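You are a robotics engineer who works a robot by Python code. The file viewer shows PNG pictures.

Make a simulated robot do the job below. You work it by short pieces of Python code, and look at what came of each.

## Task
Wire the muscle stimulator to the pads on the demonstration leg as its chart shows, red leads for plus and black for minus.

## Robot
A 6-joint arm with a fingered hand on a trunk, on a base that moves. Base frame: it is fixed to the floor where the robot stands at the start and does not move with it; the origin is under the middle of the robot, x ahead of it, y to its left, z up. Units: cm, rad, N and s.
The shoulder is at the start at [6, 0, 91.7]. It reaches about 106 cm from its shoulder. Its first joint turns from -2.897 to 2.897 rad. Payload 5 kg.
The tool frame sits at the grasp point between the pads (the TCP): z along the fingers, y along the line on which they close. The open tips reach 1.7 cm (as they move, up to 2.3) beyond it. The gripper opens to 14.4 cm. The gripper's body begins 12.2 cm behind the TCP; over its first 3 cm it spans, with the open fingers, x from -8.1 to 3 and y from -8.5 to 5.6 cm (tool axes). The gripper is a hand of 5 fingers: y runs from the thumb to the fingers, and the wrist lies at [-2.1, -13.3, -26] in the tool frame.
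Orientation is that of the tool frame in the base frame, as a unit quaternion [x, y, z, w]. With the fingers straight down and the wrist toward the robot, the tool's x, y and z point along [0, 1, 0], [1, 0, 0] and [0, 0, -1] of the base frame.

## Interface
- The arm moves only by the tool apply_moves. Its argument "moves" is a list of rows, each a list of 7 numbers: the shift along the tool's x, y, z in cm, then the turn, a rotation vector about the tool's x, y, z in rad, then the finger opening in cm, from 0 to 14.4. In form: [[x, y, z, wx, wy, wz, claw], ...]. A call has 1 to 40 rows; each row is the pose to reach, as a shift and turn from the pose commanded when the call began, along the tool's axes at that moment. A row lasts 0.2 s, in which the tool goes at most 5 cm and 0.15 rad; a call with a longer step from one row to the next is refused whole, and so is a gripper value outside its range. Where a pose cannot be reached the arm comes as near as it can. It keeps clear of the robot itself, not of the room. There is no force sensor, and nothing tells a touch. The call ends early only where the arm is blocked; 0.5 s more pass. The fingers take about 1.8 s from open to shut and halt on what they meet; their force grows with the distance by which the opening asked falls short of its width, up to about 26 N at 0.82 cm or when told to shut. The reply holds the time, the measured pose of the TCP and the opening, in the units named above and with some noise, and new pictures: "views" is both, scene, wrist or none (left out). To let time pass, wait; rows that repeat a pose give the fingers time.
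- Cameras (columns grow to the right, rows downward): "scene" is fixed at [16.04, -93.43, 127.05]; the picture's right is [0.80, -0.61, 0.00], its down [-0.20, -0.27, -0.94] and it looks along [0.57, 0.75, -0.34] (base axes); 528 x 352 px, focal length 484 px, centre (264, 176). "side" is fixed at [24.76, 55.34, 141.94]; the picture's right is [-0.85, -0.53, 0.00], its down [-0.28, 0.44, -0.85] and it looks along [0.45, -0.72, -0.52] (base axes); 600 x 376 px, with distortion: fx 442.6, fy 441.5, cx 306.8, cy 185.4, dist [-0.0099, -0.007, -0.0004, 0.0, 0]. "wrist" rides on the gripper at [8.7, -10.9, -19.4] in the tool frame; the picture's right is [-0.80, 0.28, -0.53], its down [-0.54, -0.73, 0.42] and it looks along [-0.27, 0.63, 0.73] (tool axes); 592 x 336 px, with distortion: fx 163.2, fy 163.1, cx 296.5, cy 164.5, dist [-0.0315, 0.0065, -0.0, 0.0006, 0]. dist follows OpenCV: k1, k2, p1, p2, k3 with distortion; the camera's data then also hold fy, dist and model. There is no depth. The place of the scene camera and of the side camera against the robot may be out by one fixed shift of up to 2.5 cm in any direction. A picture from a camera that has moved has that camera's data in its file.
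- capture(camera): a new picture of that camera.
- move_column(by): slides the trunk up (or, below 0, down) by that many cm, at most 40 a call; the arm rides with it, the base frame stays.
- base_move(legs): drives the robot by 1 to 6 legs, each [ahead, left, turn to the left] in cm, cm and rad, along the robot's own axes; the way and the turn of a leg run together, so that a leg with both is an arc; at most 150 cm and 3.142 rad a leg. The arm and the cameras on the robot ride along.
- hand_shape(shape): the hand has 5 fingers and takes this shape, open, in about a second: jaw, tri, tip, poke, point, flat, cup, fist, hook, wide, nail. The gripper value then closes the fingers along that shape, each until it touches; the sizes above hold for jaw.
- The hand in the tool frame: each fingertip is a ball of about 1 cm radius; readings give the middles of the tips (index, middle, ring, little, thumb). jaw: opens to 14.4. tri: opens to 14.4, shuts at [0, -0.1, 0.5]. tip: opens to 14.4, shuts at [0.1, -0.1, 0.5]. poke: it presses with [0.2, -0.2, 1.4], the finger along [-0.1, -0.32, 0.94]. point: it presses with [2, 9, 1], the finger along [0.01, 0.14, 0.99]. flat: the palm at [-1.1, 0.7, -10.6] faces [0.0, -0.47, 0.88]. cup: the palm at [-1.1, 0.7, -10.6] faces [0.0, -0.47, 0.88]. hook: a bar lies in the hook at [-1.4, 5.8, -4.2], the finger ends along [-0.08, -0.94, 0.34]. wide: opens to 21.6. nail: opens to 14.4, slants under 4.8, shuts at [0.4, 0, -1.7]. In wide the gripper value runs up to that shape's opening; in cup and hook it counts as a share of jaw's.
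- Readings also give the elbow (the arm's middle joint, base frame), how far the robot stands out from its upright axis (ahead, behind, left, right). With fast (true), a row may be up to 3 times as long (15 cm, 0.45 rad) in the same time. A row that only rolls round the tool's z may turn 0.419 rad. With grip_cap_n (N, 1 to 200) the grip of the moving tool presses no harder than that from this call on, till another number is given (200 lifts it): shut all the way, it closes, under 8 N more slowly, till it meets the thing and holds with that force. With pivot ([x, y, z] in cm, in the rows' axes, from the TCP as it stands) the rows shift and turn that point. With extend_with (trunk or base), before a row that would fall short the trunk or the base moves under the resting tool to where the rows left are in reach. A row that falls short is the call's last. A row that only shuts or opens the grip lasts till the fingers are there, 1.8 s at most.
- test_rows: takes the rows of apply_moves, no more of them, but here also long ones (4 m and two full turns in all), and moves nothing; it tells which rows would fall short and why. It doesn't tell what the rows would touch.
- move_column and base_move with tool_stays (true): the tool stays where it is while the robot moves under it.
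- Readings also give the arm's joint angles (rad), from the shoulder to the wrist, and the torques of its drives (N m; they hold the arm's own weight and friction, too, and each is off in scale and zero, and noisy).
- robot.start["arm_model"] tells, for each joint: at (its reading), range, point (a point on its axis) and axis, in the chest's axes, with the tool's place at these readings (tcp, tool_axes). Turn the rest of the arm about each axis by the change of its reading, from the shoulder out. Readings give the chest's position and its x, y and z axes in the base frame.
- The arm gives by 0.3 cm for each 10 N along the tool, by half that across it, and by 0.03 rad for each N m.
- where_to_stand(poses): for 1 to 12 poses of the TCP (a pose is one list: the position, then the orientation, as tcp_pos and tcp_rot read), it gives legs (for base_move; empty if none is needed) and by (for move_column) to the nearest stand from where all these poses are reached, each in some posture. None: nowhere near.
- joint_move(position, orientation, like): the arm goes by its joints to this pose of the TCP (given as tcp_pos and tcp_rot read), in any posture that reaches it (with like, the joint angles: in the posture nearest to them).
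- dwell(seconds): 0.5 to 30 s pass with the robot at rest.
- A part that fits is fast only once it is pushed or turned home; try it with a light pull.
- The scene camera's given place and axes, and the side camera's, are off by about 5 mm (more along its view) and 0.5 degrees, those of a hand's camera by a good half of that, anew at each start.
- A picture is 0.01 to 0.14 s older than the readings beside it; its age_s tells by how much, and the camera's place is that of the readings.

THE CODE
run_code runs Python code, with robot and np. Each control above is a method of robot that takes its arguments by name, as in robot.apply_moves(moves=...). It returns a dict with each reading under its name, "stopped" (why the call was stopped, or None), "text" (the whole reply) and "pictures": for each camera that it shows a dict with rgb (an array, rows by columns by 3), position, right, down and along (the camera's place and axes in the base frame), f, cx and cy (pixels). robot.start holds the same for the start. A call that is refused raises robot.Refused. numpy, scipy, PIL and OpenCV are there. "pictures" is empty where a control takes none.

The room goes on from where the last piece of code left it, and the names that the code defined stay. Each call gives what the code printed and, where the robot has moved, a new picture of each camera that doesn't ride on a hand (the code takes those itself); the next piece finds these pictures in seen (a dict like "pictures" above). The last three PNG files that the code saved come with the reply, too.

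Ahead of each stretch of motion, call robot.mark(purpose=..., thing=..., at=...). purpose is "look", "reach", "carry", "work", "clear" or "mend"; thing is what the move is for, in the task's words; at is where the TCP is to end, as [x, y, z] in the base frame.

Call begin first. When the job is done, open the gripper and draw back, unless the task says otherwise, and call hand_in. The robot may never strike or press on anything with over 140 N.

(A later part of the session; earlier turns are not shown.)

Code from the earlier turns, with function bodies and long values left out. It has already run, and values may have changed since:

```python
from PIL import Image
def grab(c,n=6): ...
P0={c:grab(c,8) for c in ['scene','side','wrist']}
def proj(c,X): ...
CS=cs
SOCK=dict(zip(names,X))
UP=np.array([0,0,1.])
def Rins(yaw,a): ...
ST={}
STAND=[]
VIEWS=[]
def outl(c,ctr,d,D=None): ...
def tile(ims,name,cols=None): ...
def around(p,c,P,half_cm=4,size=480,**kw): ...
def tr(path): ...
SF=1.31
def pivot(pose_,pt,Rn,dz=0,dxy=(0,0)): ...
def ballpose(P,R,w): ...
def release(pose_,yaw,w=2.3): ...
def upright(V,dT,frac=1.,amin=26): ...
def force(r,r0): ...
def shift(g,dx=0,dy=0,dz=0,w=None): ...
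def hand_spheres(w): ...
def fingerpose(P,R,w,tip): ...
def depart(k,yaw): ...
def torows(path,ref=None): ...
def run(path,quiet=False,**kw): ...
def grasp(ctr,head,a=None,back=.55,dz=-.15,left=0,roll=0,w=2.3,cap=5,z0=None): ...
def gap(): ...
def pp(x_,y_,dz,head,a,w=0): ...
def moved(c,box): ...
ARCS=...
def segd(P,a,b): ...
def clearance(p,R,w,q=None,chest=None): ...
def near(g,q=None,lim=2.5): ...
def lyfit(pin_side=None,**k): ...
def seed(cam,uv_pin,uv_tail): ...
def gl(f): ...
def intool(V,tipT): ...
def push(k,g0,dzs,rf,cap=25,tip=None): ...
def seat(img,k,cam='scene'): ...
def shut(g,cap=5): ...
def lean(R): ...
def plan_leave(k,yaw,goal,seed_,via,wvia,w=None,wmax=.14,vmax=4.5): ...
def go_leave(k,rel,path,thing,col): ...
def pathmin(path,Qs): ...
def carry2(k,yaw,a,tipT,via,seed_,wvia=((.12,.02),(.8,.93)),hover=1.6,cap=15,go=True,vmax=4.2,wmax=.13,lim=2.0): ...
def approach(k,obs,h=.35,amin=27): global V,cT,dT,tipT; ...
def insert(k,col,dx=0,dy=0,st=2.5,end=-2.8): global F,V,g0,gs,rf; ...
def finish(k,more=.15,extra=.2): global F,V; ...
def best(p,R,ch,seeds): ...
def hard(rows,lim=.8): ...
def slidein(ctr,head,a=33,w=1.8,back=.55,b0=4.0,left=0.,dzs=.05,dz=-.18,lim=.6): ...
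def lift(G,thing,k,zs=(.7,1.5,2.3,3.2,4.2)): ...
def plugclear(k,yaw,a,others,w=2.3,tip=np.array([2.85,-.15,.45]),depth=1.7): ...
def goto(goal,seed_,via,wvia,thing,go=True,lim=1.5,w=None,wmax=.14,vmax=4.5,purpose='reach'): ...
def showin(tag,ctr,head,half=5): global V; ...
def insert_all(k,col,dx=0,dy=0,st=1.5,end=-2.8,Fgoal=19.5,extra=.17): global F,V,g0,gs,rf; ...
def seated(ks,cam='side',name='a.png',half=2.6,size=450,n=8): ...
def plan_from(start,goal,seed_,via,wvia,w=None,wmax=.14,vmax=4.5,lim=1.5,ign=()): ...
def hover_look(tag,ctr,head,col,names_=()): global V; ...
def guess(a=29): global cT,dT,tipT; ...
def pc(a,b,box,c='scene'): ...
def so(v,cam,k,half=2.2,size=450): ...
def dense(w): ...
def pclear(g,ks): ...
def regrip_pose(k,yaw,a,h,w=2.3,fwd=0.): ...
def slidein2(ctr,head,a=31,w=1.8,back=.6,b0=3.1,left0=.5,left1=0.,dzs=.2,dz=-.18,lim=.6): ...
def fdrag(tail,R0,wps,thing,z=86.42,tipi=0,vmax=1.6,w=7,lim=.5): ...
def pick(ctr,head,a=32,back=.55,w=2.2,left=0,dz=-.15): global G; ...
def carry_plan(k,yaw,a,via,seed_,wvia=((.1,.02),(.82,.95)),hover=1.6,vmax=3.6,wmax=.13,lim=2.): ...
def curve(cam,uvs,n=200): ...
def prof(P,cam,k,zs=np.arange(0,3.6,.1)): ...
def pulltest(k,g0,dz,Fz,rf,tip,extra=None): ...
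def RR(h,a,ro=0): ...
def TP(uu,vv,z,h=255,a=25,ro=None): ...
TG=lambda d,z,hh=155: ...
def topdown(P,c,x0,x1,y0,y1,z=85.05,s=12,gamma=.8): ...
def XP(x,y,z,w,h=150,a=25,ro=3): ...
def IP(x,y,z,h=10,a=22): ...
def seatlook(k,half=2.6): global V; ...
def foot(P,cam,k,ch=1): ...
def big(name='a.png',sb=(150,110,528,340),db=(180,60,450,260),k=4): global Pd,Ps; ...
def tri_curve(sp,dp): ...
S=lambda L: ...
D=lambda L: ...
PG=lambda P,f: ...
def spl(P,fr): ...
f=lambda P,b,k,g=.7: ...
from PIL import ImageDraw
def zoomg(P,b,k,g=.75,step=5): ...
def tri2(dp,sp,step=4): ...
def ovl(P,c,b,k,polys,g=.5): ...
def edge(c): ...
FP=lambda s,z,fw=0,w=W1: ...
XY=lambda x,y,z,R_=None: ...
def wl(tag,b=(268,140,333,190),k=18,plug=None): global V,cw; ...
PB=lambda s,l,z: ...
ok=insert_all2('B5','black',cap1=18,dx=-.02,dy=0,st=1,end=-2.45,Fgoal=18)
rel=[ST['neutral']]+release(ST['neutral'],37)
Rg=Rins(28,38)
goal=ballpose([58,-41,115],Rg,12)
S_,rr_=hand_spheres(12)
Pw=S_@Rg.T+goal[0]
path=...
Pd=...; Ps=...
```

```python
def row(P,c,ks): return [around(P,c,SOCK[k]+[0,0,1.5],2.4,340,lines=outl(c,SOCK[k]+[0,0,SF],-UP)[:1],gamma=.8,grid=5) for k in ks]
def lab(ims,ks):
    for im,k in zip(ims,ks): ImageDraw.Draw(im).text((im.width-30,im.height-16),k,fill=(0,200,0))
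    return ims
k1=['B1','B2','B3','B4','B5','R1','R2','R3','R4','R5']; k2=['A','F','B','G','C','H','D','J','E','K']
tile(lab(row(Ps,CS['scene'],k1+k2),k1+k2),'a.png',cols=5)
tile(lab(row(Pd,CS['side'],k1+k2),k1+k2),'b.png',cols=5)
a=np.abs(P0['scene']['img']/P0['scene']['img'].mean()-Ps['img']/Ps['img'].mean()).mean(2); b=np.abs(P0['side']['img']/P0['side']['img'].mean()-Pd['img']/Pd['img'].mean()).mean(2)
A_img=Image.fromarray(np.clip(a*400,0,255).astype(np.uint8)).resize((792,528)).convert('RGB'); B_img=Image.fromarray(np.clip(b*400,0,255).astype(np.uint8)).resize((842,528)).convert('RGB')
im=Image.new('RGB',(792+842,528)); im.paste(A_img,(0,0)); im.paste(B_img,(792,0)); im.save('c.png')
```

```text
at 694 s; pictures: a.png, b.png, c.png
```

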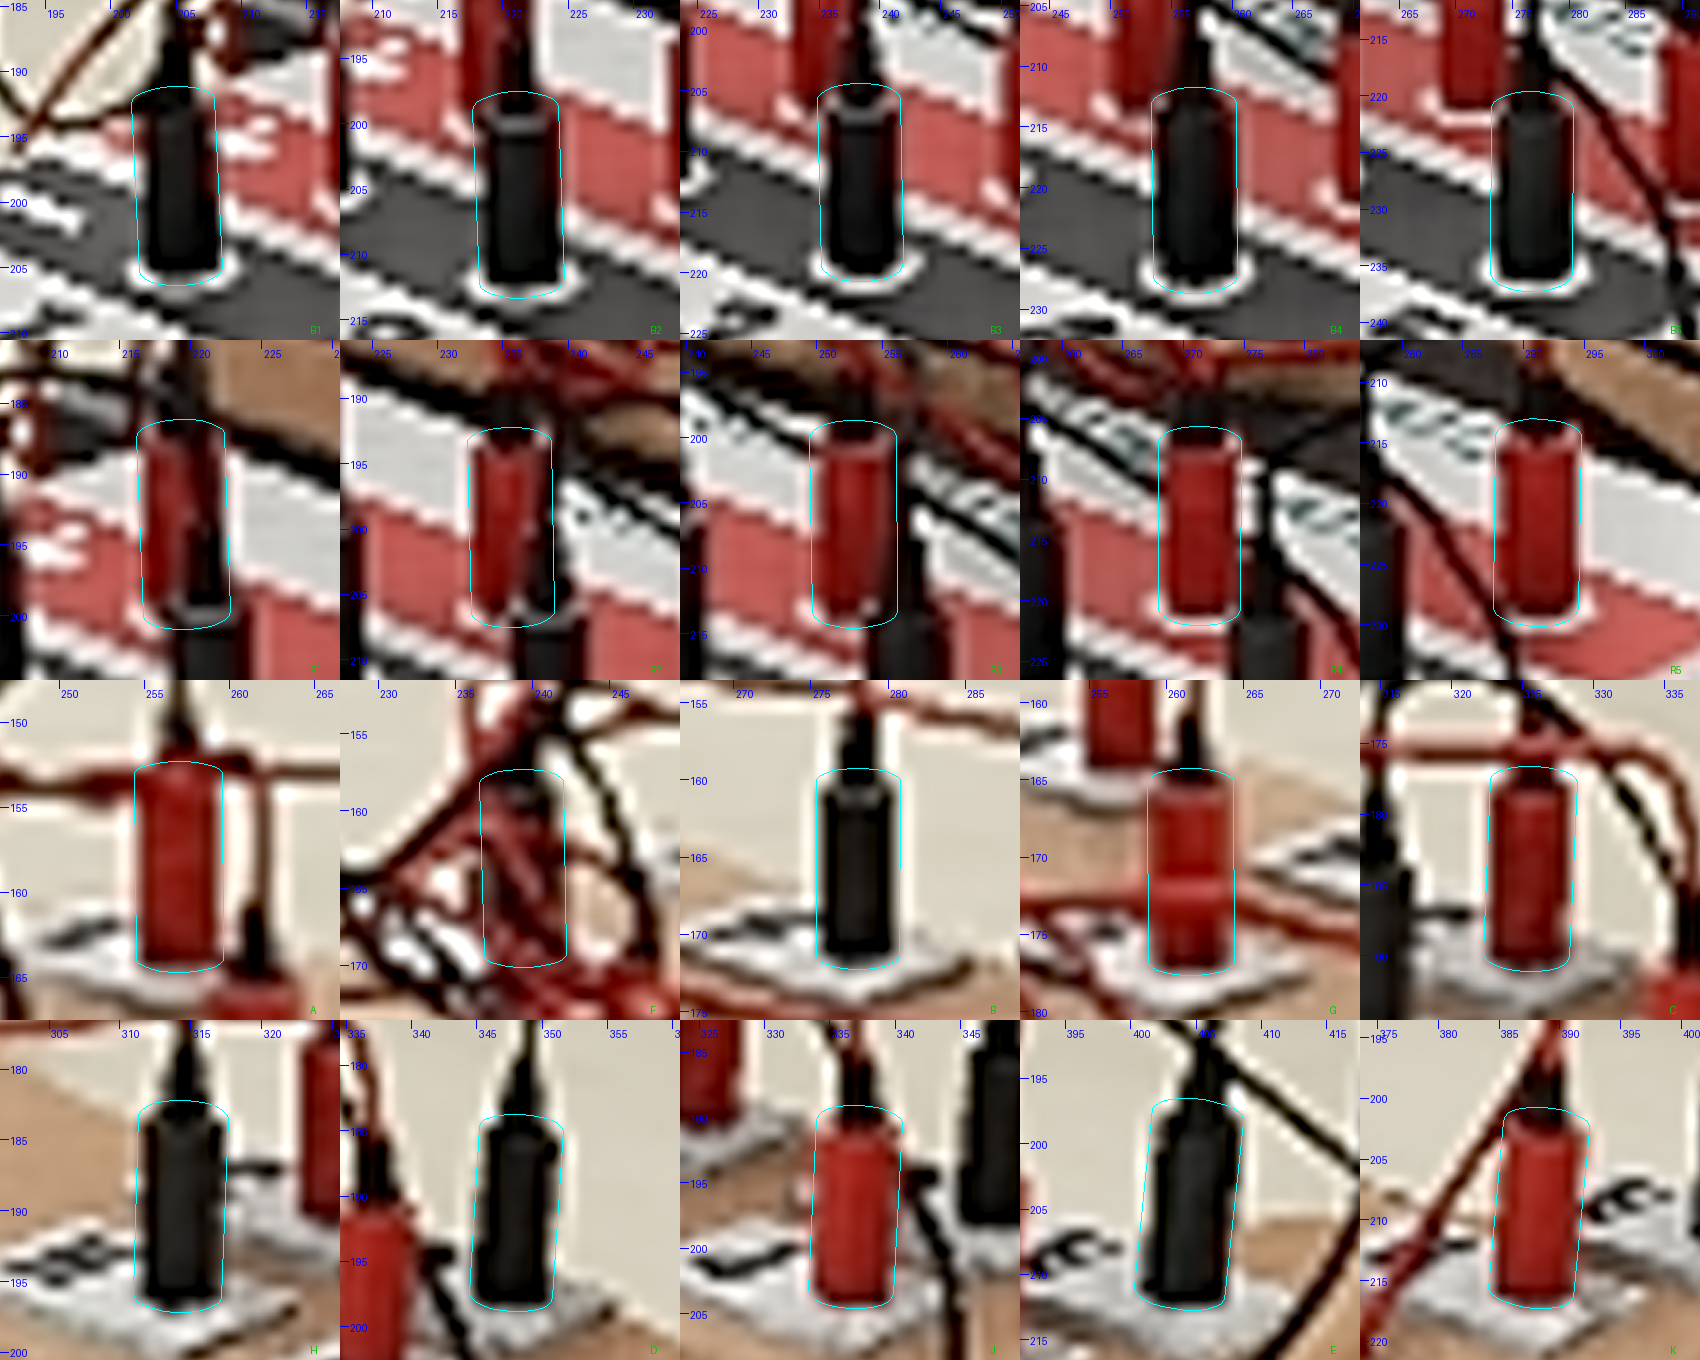

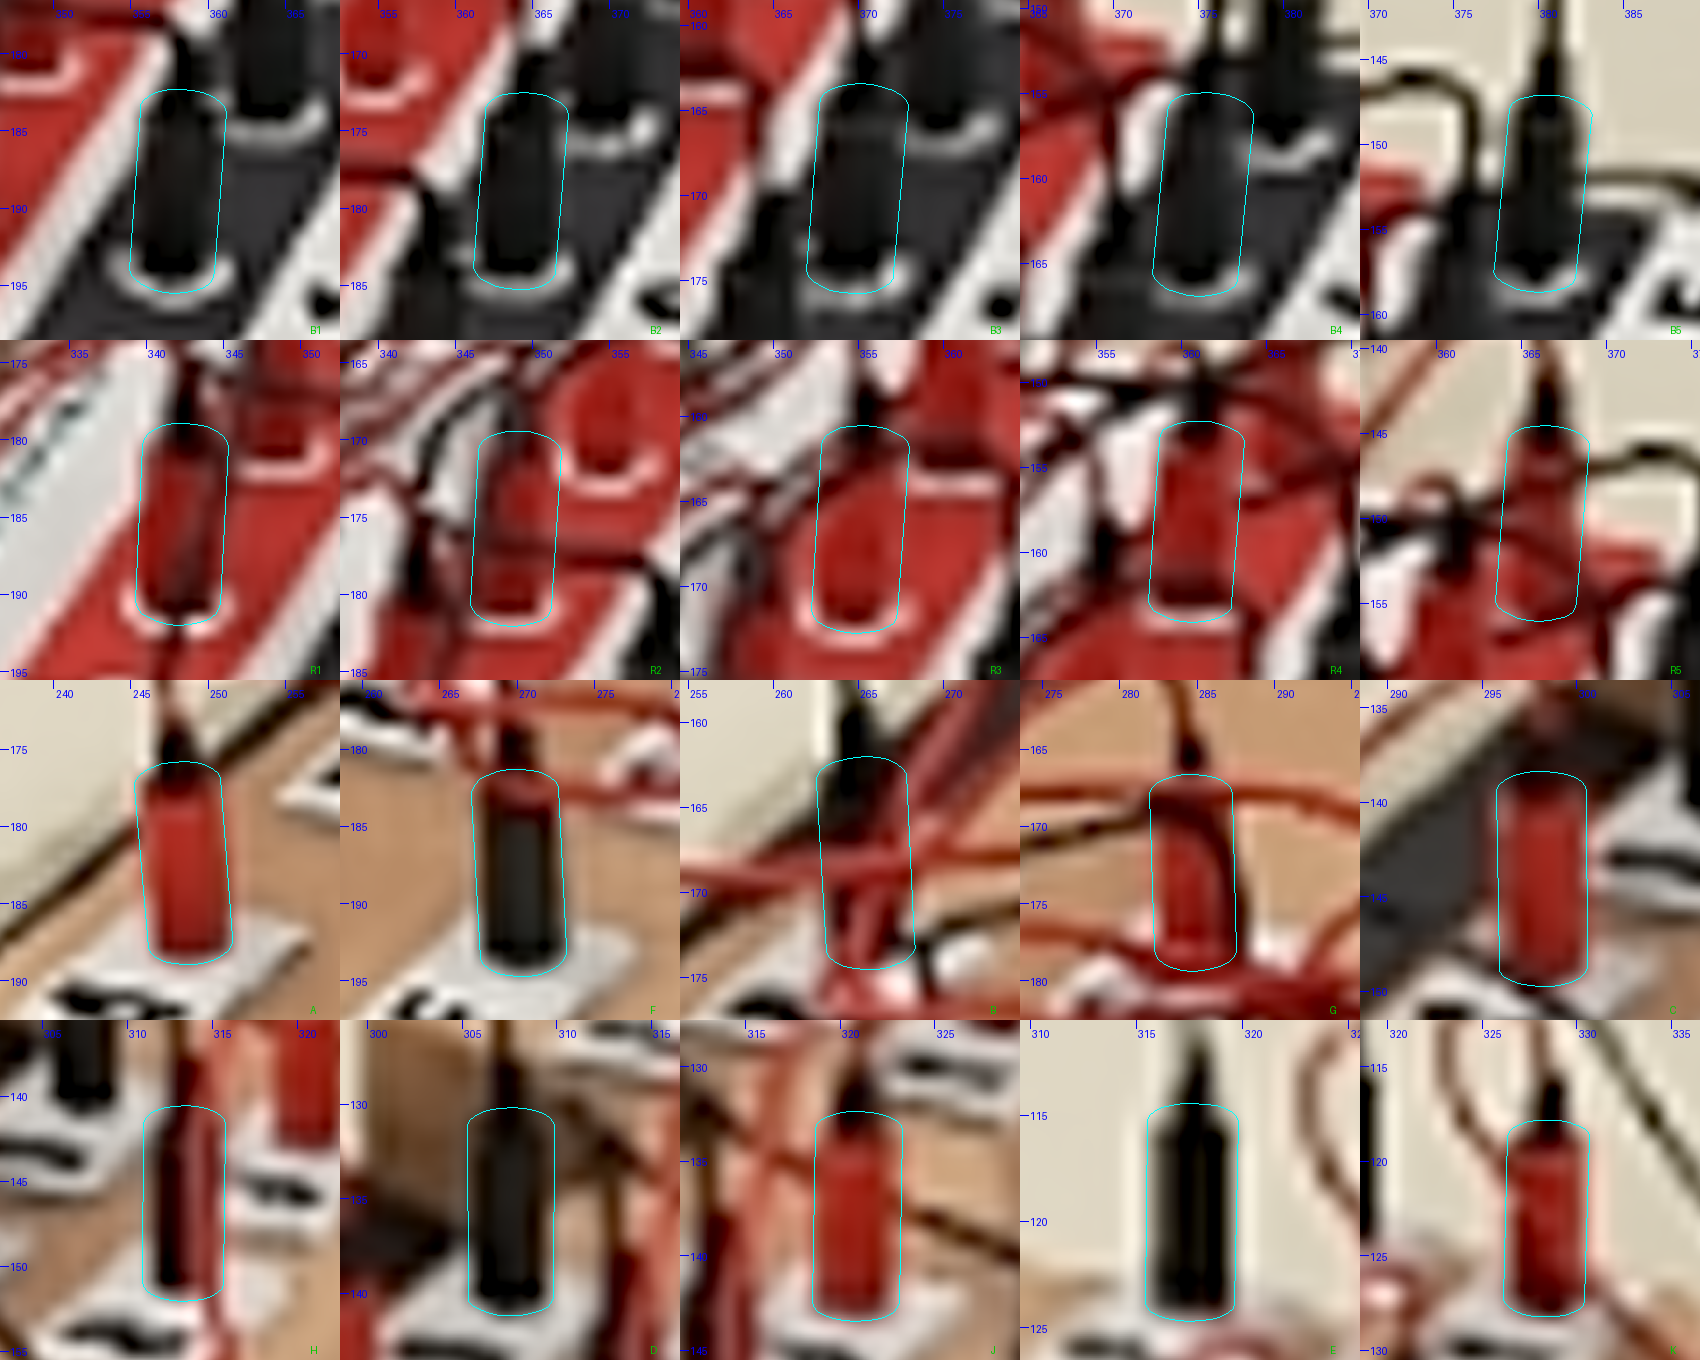

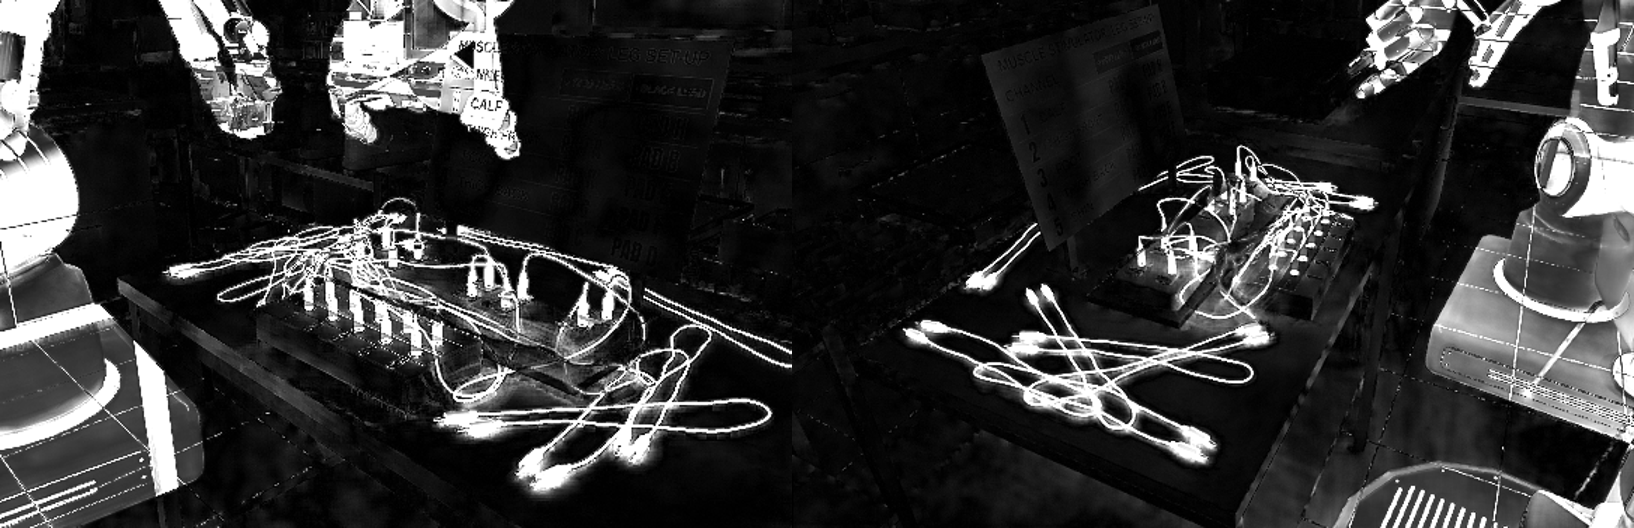

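```python
print([(i,v_['tag']) for i,v_ in enumerate(VIEWS)])
```

```text
[(0, 'start'), (1, 'col'), (2, 'base'), (3, 'mid1'), (4, 'pre1'), (5, 'pre1b'), (6, 'land1'), (7, 'slide1'), (8, 'close1'), (9, 'low1'), (10, 'up1'), (11, 'low2'), (12, 'close2'), (13, 'lift1'), (14, 'nail0'), (15, 'nail1'), (16, 'nail2'), (17, 'nail3'), (18, 'nail4'), (19, 'hovA'), (20, 'hovA2'), (21, 'hovA3'), (22, 'insA1'), (23, 'insA2'), (24, 'reA1'), (25, 'reA2'), (26, 'reA3'), (27, 'reA4'), (28, 'reA5'), (29, 'preK'), (30, 'grK'), (31, 'liftK'), (32, 'hovF'), (33, 'hovF2'), (34, 'insF'), (35, 'insF2'), (36, 'insF3'), (37, 'pullF'), (38, 'rakeKB0'), (39, 'rakeKB1'), (40, 'rakeKB2'), (41, 'preKB1'), (42, 'liftKB1'), (43, 'setKB1'), (44, 'preKB1b'), (45, 'grKB1b'), (46, 'setKB1b'), (47, 'state'), (48, 'kb1'), (49, 'kb1 press'), (50, 'kb1 dragged'), (51, 'kb1 hover'), (52, 'kb1 shut'), (53, 'kb1 lifted'), (54, 'B hover'), (55, 'B hover'), (56, 'B near'), (57, 'B in'), (58, 'B pull'), (59, 'RA hover'), (60, 'RA in'), (61, 'RA1 lifted'), (62, 'G hover'), (63, 'G near'), (64, 'G in'), (65, 'G pull'), (66, 'RB2 hover'), (67, 'RB2 lifted'), (68, 'C hover'), (69, 'C near'), (70, 'C in'), (71, 'C pull'), (72, 'right high'), (73, 'KD1 hover'), (74, 'KD1 in'), (75, 'KD1 lifted'), (76, 'H hover'), (77, 'H near'), (78, 'H in'), (79, 'H pull'), (80, 'after H'), (81, 'RD1 hover'), (82, 'RD1 in'), (83, 'RD1 drawn'), (84, 'RD1 in2'), (85, 'R1 hover'), (86, 'R1 near'), (87, 'R1 in'), (88, 'R1 pull'), (89, 'KD2 hover'), (90, 'B1 hover'), (91, 'B1 near'), (92, 'B1 in'), (93, 'B1 pull'), (94, 'B1 in2'), (95, 'B1 pull2'), (96, 'R1 regrip'), (97, 'R1 in2'), (98, 'R1 pull2'), (99, 'left B1'), (100, 'KE hover'), (101, 'KE2 in'), (102, 'KE2 lifted'), (103, 'D hover'), (104, 'D near'), (105, 'D in'), (106, 'D pull'), (107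, 'RC1 hover'), (108, 'RC1 lifted'), (109, 'RC1 shut'), (110, 'RC1 lifted'), (111, 'R2 hover'), (112, 'R2 near'), (113, 'R2 in'), (114, 'R2 pull'), (115, 'RA2 hover'), (116, 'RA2 dragged'), (117, 'RA2 hover2'), (118, 'RA2 lifted'), (119, 'RA2 mid'), (120, 'R4 hover'), (121, 'R4 near'), (122, 'R4 in'), (123, 'R4 pull'), (124, 'R4 regrip'), (125, 'R4 repress'), (126, 'RB1 hover'), (127, 'RB1 lifted'), (128, 'RB1 mid'), (129, 'RB1 mid2'), (130, 'RB1 mid3'), (131, 'R5 hover'), (132, 'R5 near'), (133, 'R5 in'), (134, 'R5 pull'), (135, 'RE2 hover'), (136, 'RE2 in'), (137, 'RE2 lifted'), (138, 'R3 hover'), (139, 'R3 near'), (140, 'R3 in'), (141, 'R3 pull'), (142, 'RD2 hover'), (143, 'RD2 thumb down'), (144, 'RD2 sweep1'), (145, 'RD2 sweep2'), (146, 'RD2 sweep3'), (147, 'RD2 hover2'), (148, 'RD2 lifted'), (149, 'RD2 lifted'), (150, 'J high'), (151, 'J near'), (152, 'J in'), (153, 'J pull'), (154, 'J regrip'), (155, 'J repress'), (156, 'J pull'), (157, 'KC hover'), (158, 'KC drag1'), (159, 'KC drag2'), (160, 'KC drag3'), (161, 'KC drag4'), (162, 'KC1 hover'), (163, 'KC1 in'), (164, 'KC1 lifted'), (165, 'E hover'), (166, 'E near'), (167, 'E in'), (168, 'E pull'), (169, 'RE1 hover'), (170, 'RE1 behind'), (171, 'RE1 pushed'), (172, 'RE1 hover2'), (173, 'RE1 lifted'), (174, 'K hover'), (175, 'K near'), (176, 'K in'), (177, 'K pull'), (178, 'K left'), (179, 'left stand'), (180, 'KB2 hover'), (181, 'KB2 pin'), (182, 'KB2 drag1'), (183, 'KB2 drag2'), (184, 'KB2 hover2'), (185, 'KB2 lifted'), (186, 'KB2 mid'), (187, 'B2 hover'), (188, 'B2 near'), (189, 'B2 in'), (190, 'B2 pull'), (191, 'B2 seat'), (192, 'B2 repress'), (193, 'KC2 hover'), (194, 'KC2 up'), (195, 'KC2 top'), (196, 'B3 hover'), (197, 'B3 near'), (198, 'B3 in'), (199, 'B3 pull'), (200, 'B3 seat'), (201, 'B3 regrip'), (202, 'B3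 repress'), (203, 'KA2 hover'), (204, 'KA2 hover2'), (205, 'KA2 touch'), (206, 'KA2 wide'), (207, 'KA2 touch'), (208, 'KA2 rolled'), (209, 'KA2 on top'), (210, 'KA2 slide1'), (211, 'KA2 push1'), (212, 'KA2 push1b'), (213, 'KA2 rake1'), (214, 'KA2 rake1'), (215, 'KA2 rake2'), (216, 'KA2 cord'), (217, 'KA2 cord2'), (218, 'KA2 cord3'), (219, 'KA2 taut'), (220, 'KA2 free'), (221, 'KA2 hover3'), (222, 'KA2 up'), (223, 'KA2 top'), (224, 'KA2 mid'), (225, 'B4 hover'), (226, 'B4 near'), (227, 'B4 in'), (228, 'B4 pull'), (229, 'KE1 hover'), (230, 'KE1 drag1'), (231, 'KE1 free'), (232, 'KE1 hover2'), (233, 'KE1 up'), (234, 'B5 hover'), (235, 'B5 near'), (236, 'B5 in'), (237, 'B5 pull')]
at 694 s; pictures: none, as the robot has not moved
```

```python
def pan(i,b=(70,100,420,320),k=2.4):
    im=zoomg(VIEWS[i]['side'],b,k,.85,50); ImageDraw.Draw(im).text((60,20),'%d %s'%(i,VIEWS[i]['tag']),fill=(0,0,0)); return im
def sheet(ids,name):
    ims=[pan(i) for i in ids]; w_,h_=ims[0].size; o=Image.new('RGB',(2*w_,((len(ims)+1)//2)*h_))
    for j,im in enumerate(ims): o.paste(im,((j%2)*w_,(j//2)*h_))
    o.save(name)
sheet([0,20,33,56,63,69],'a.png'); sheet([73,86,103,112,121,132],'b.png'); sheet([135,142,151,162,174,188],'c.png')
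```

```text
at 694 s; pictures: a.png, b.png, c.png
```

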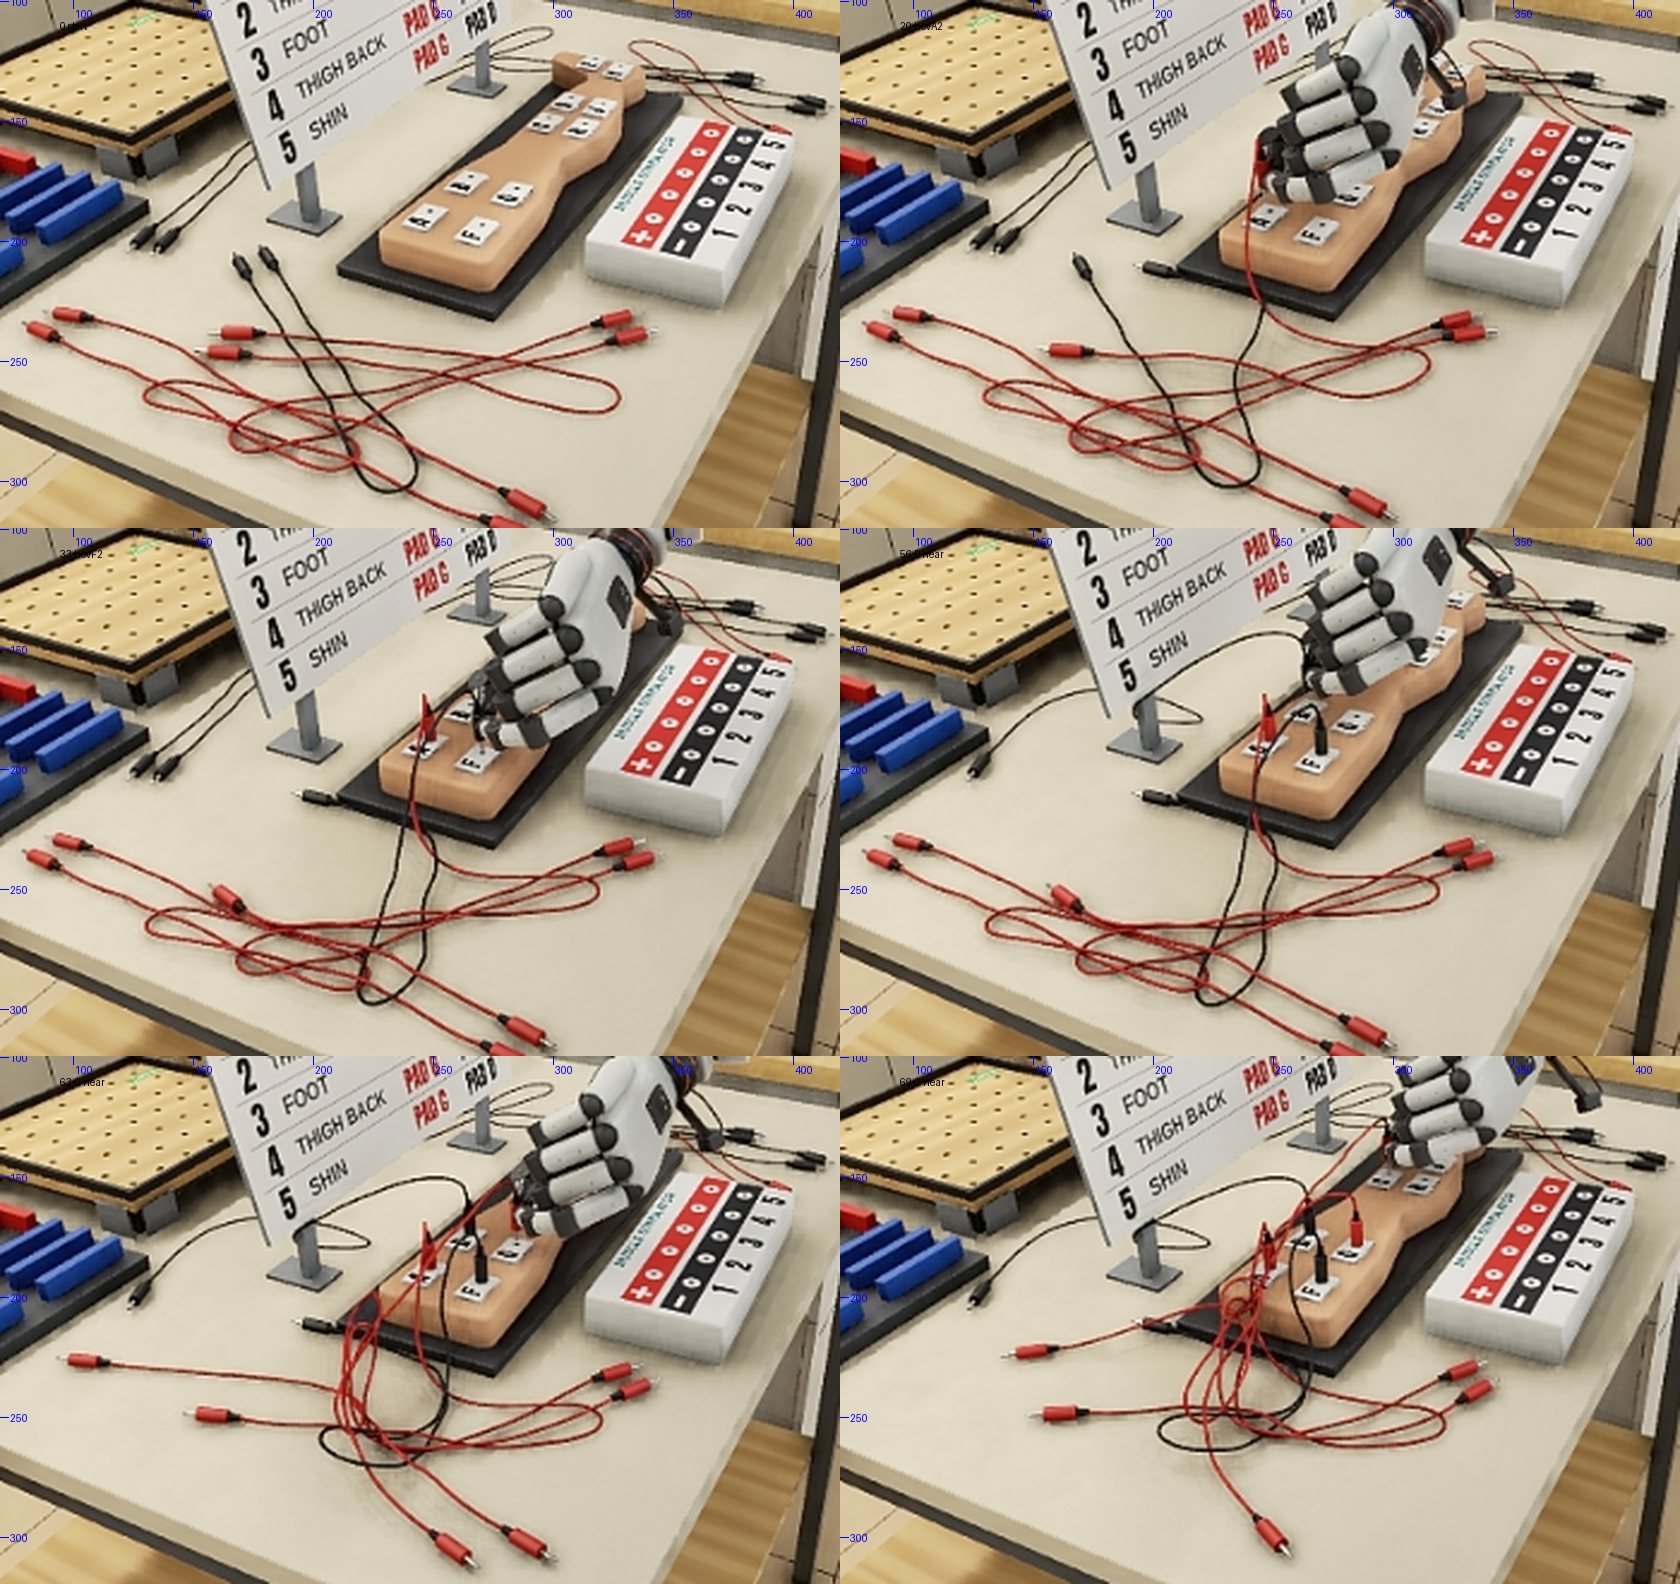

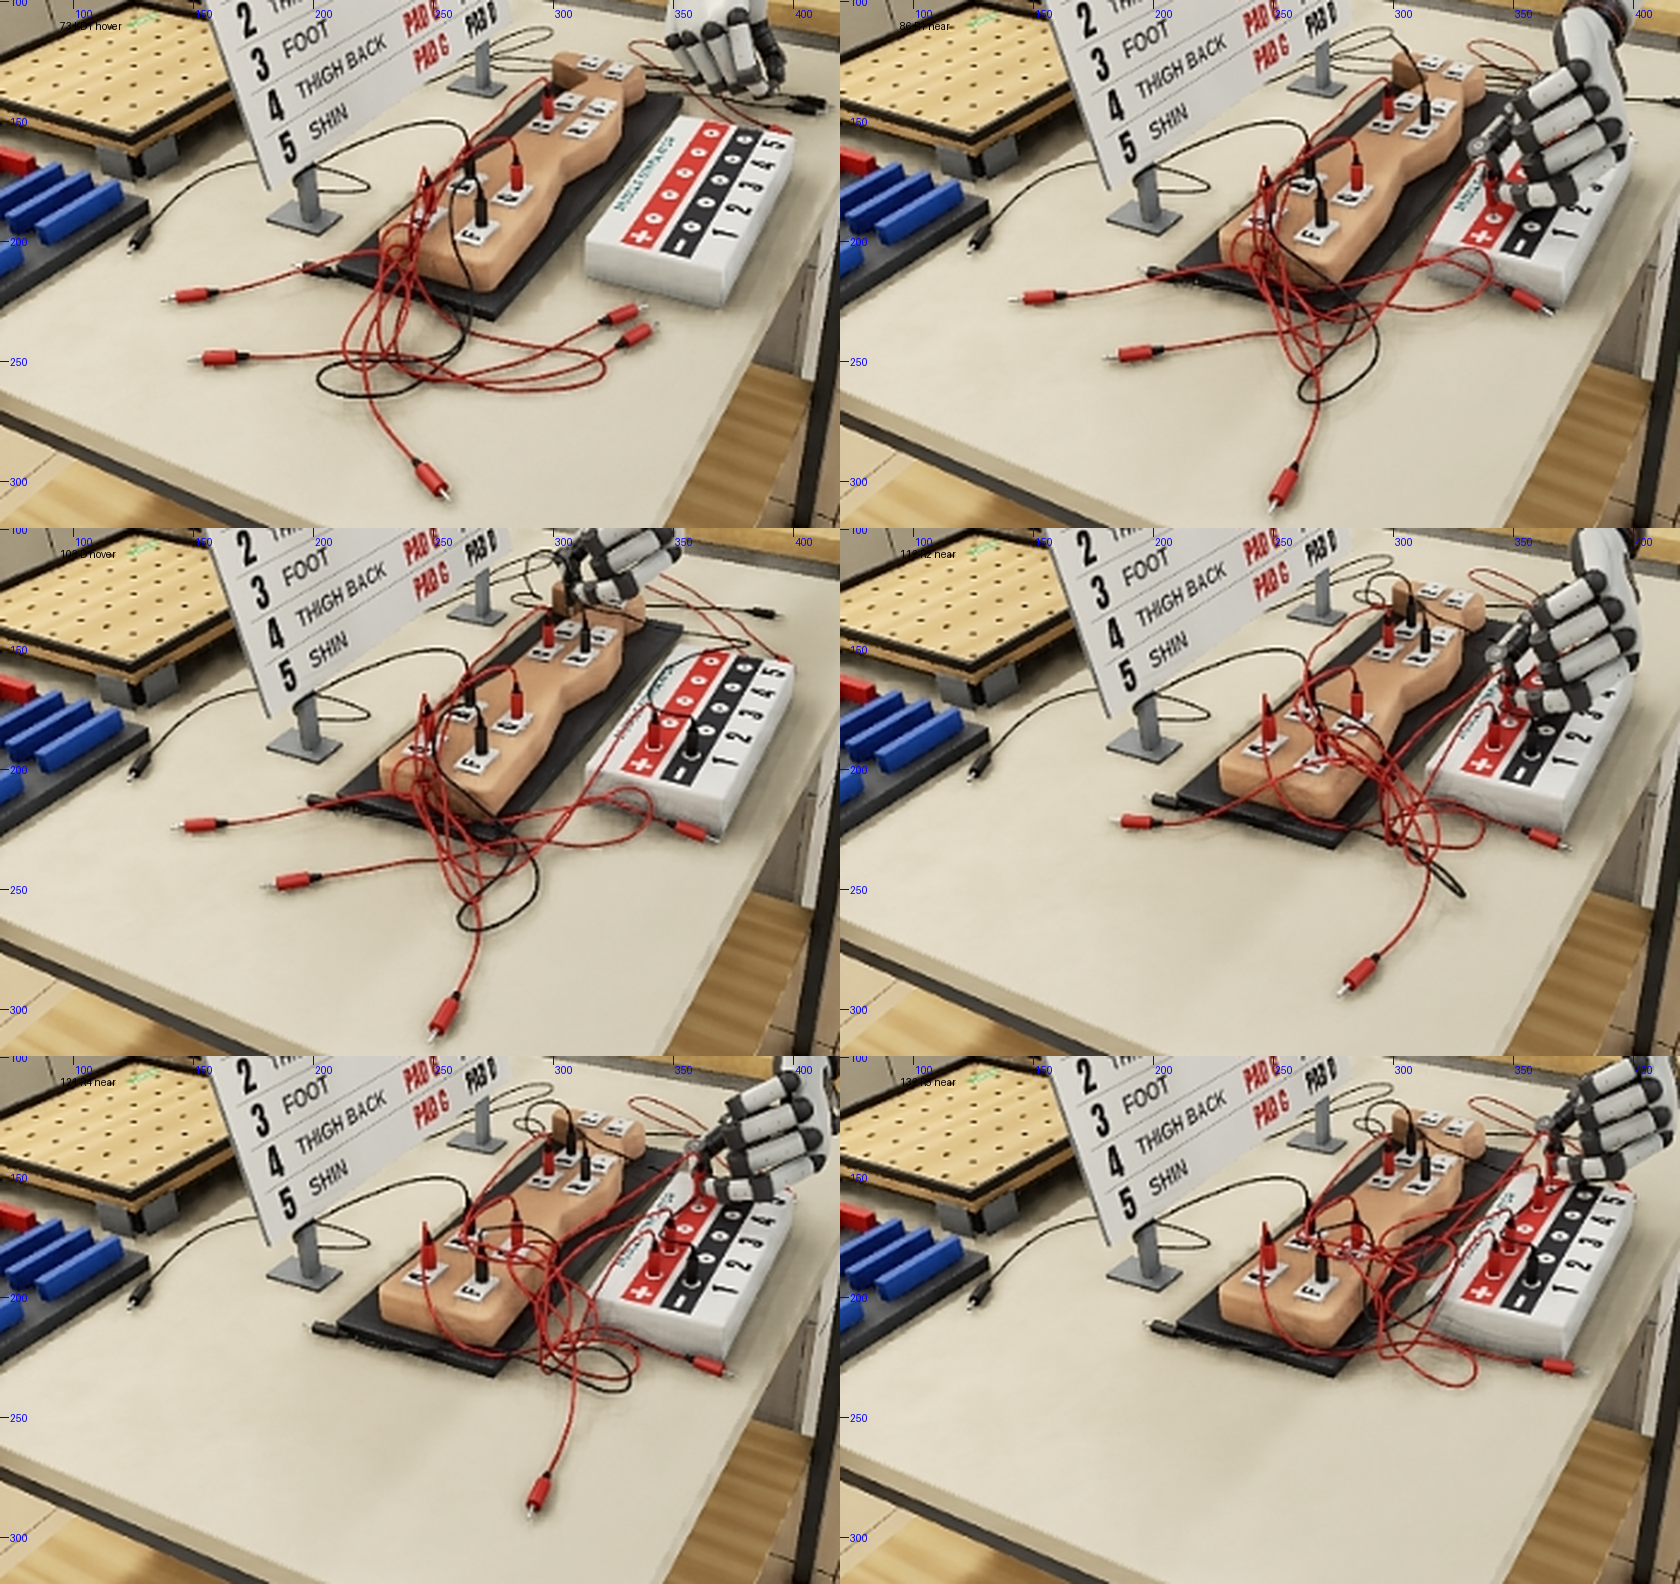

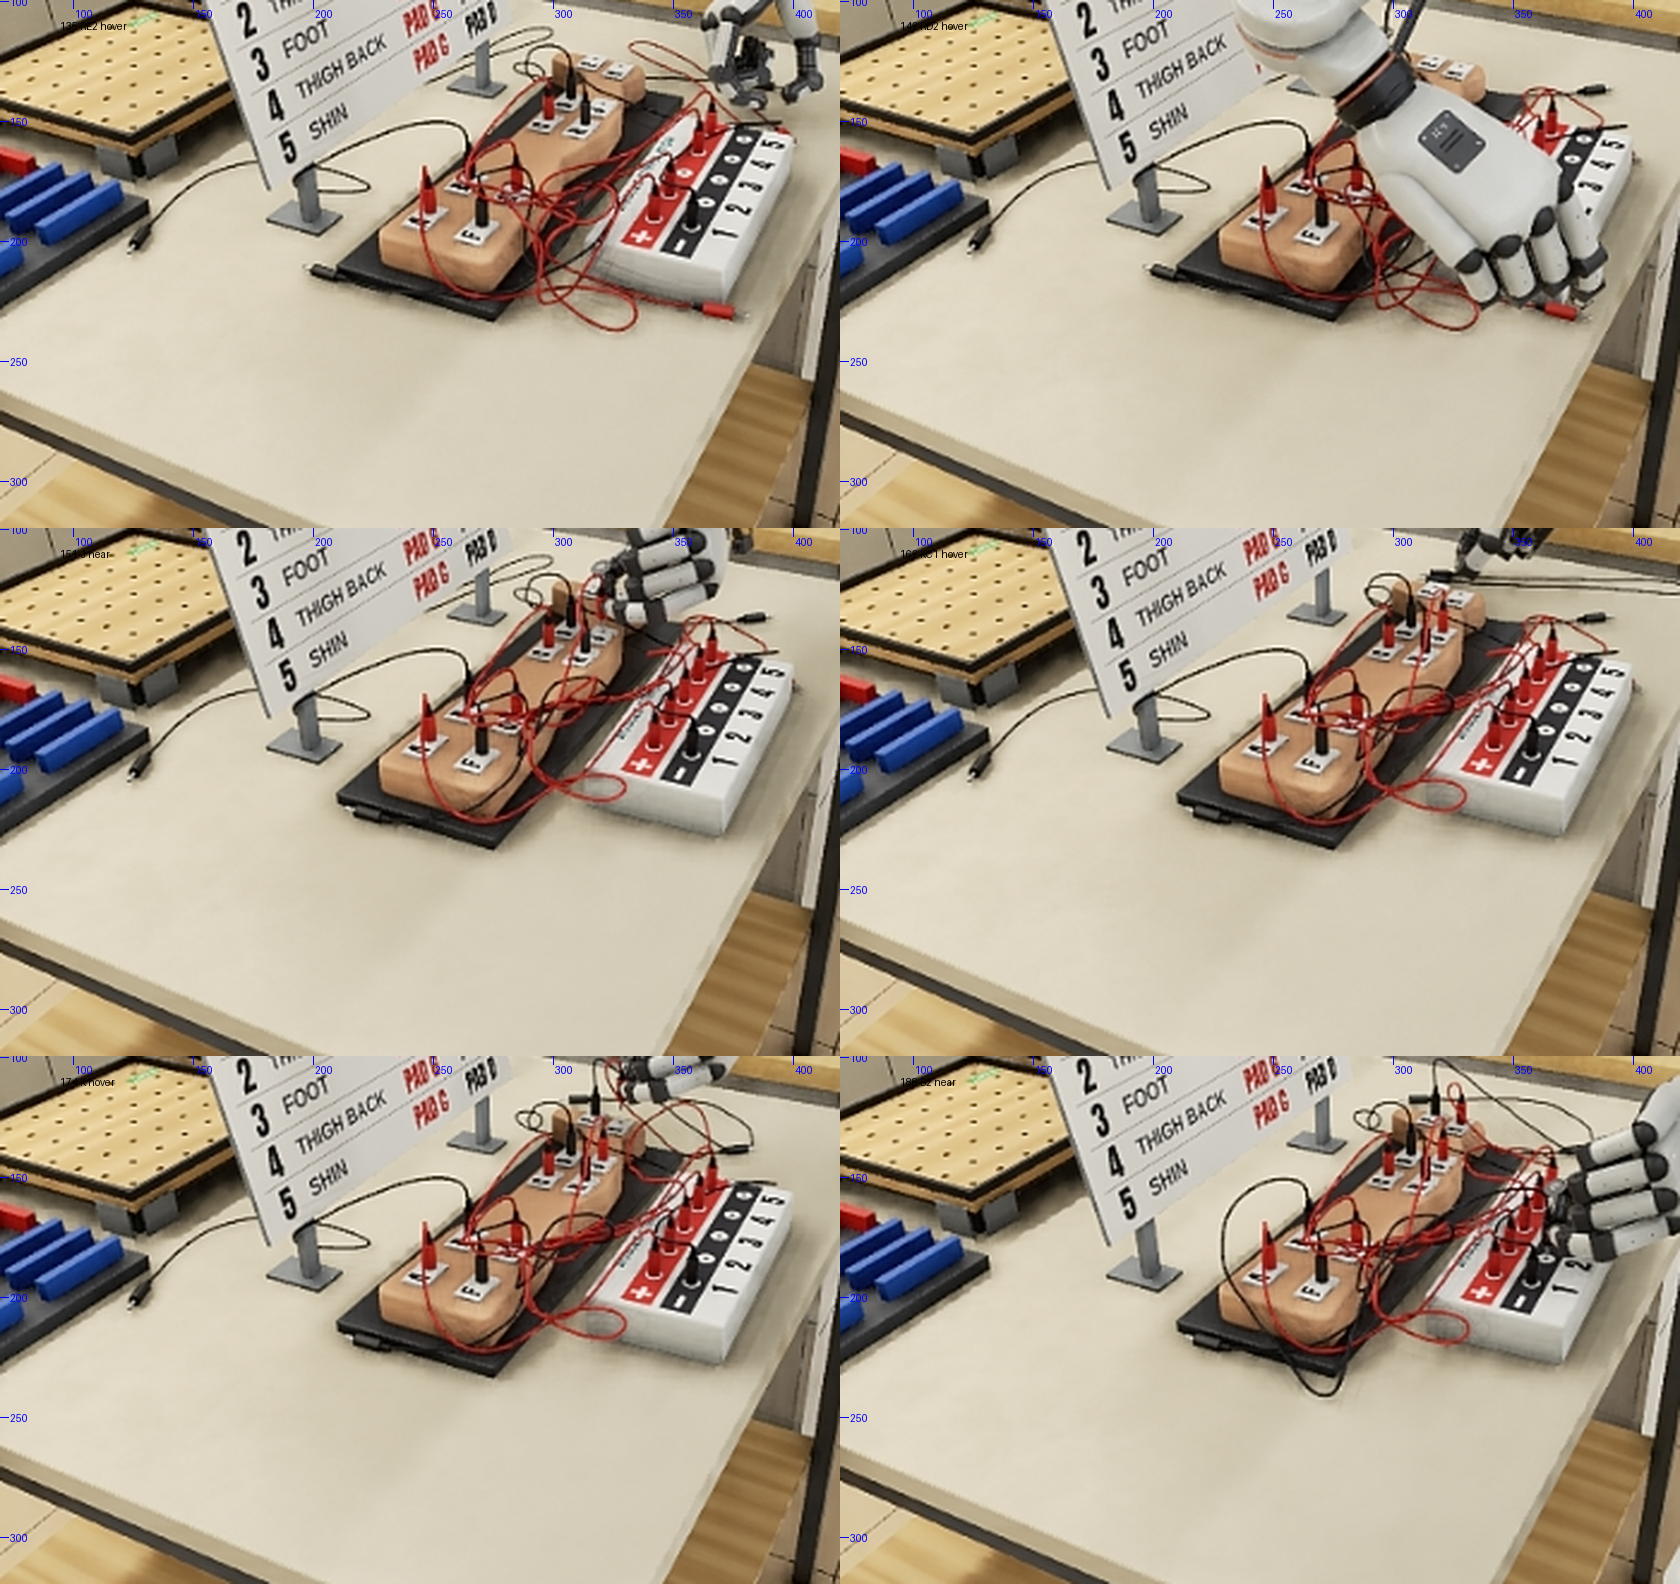

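Request:
hand_in()

```text
Handed in.
```

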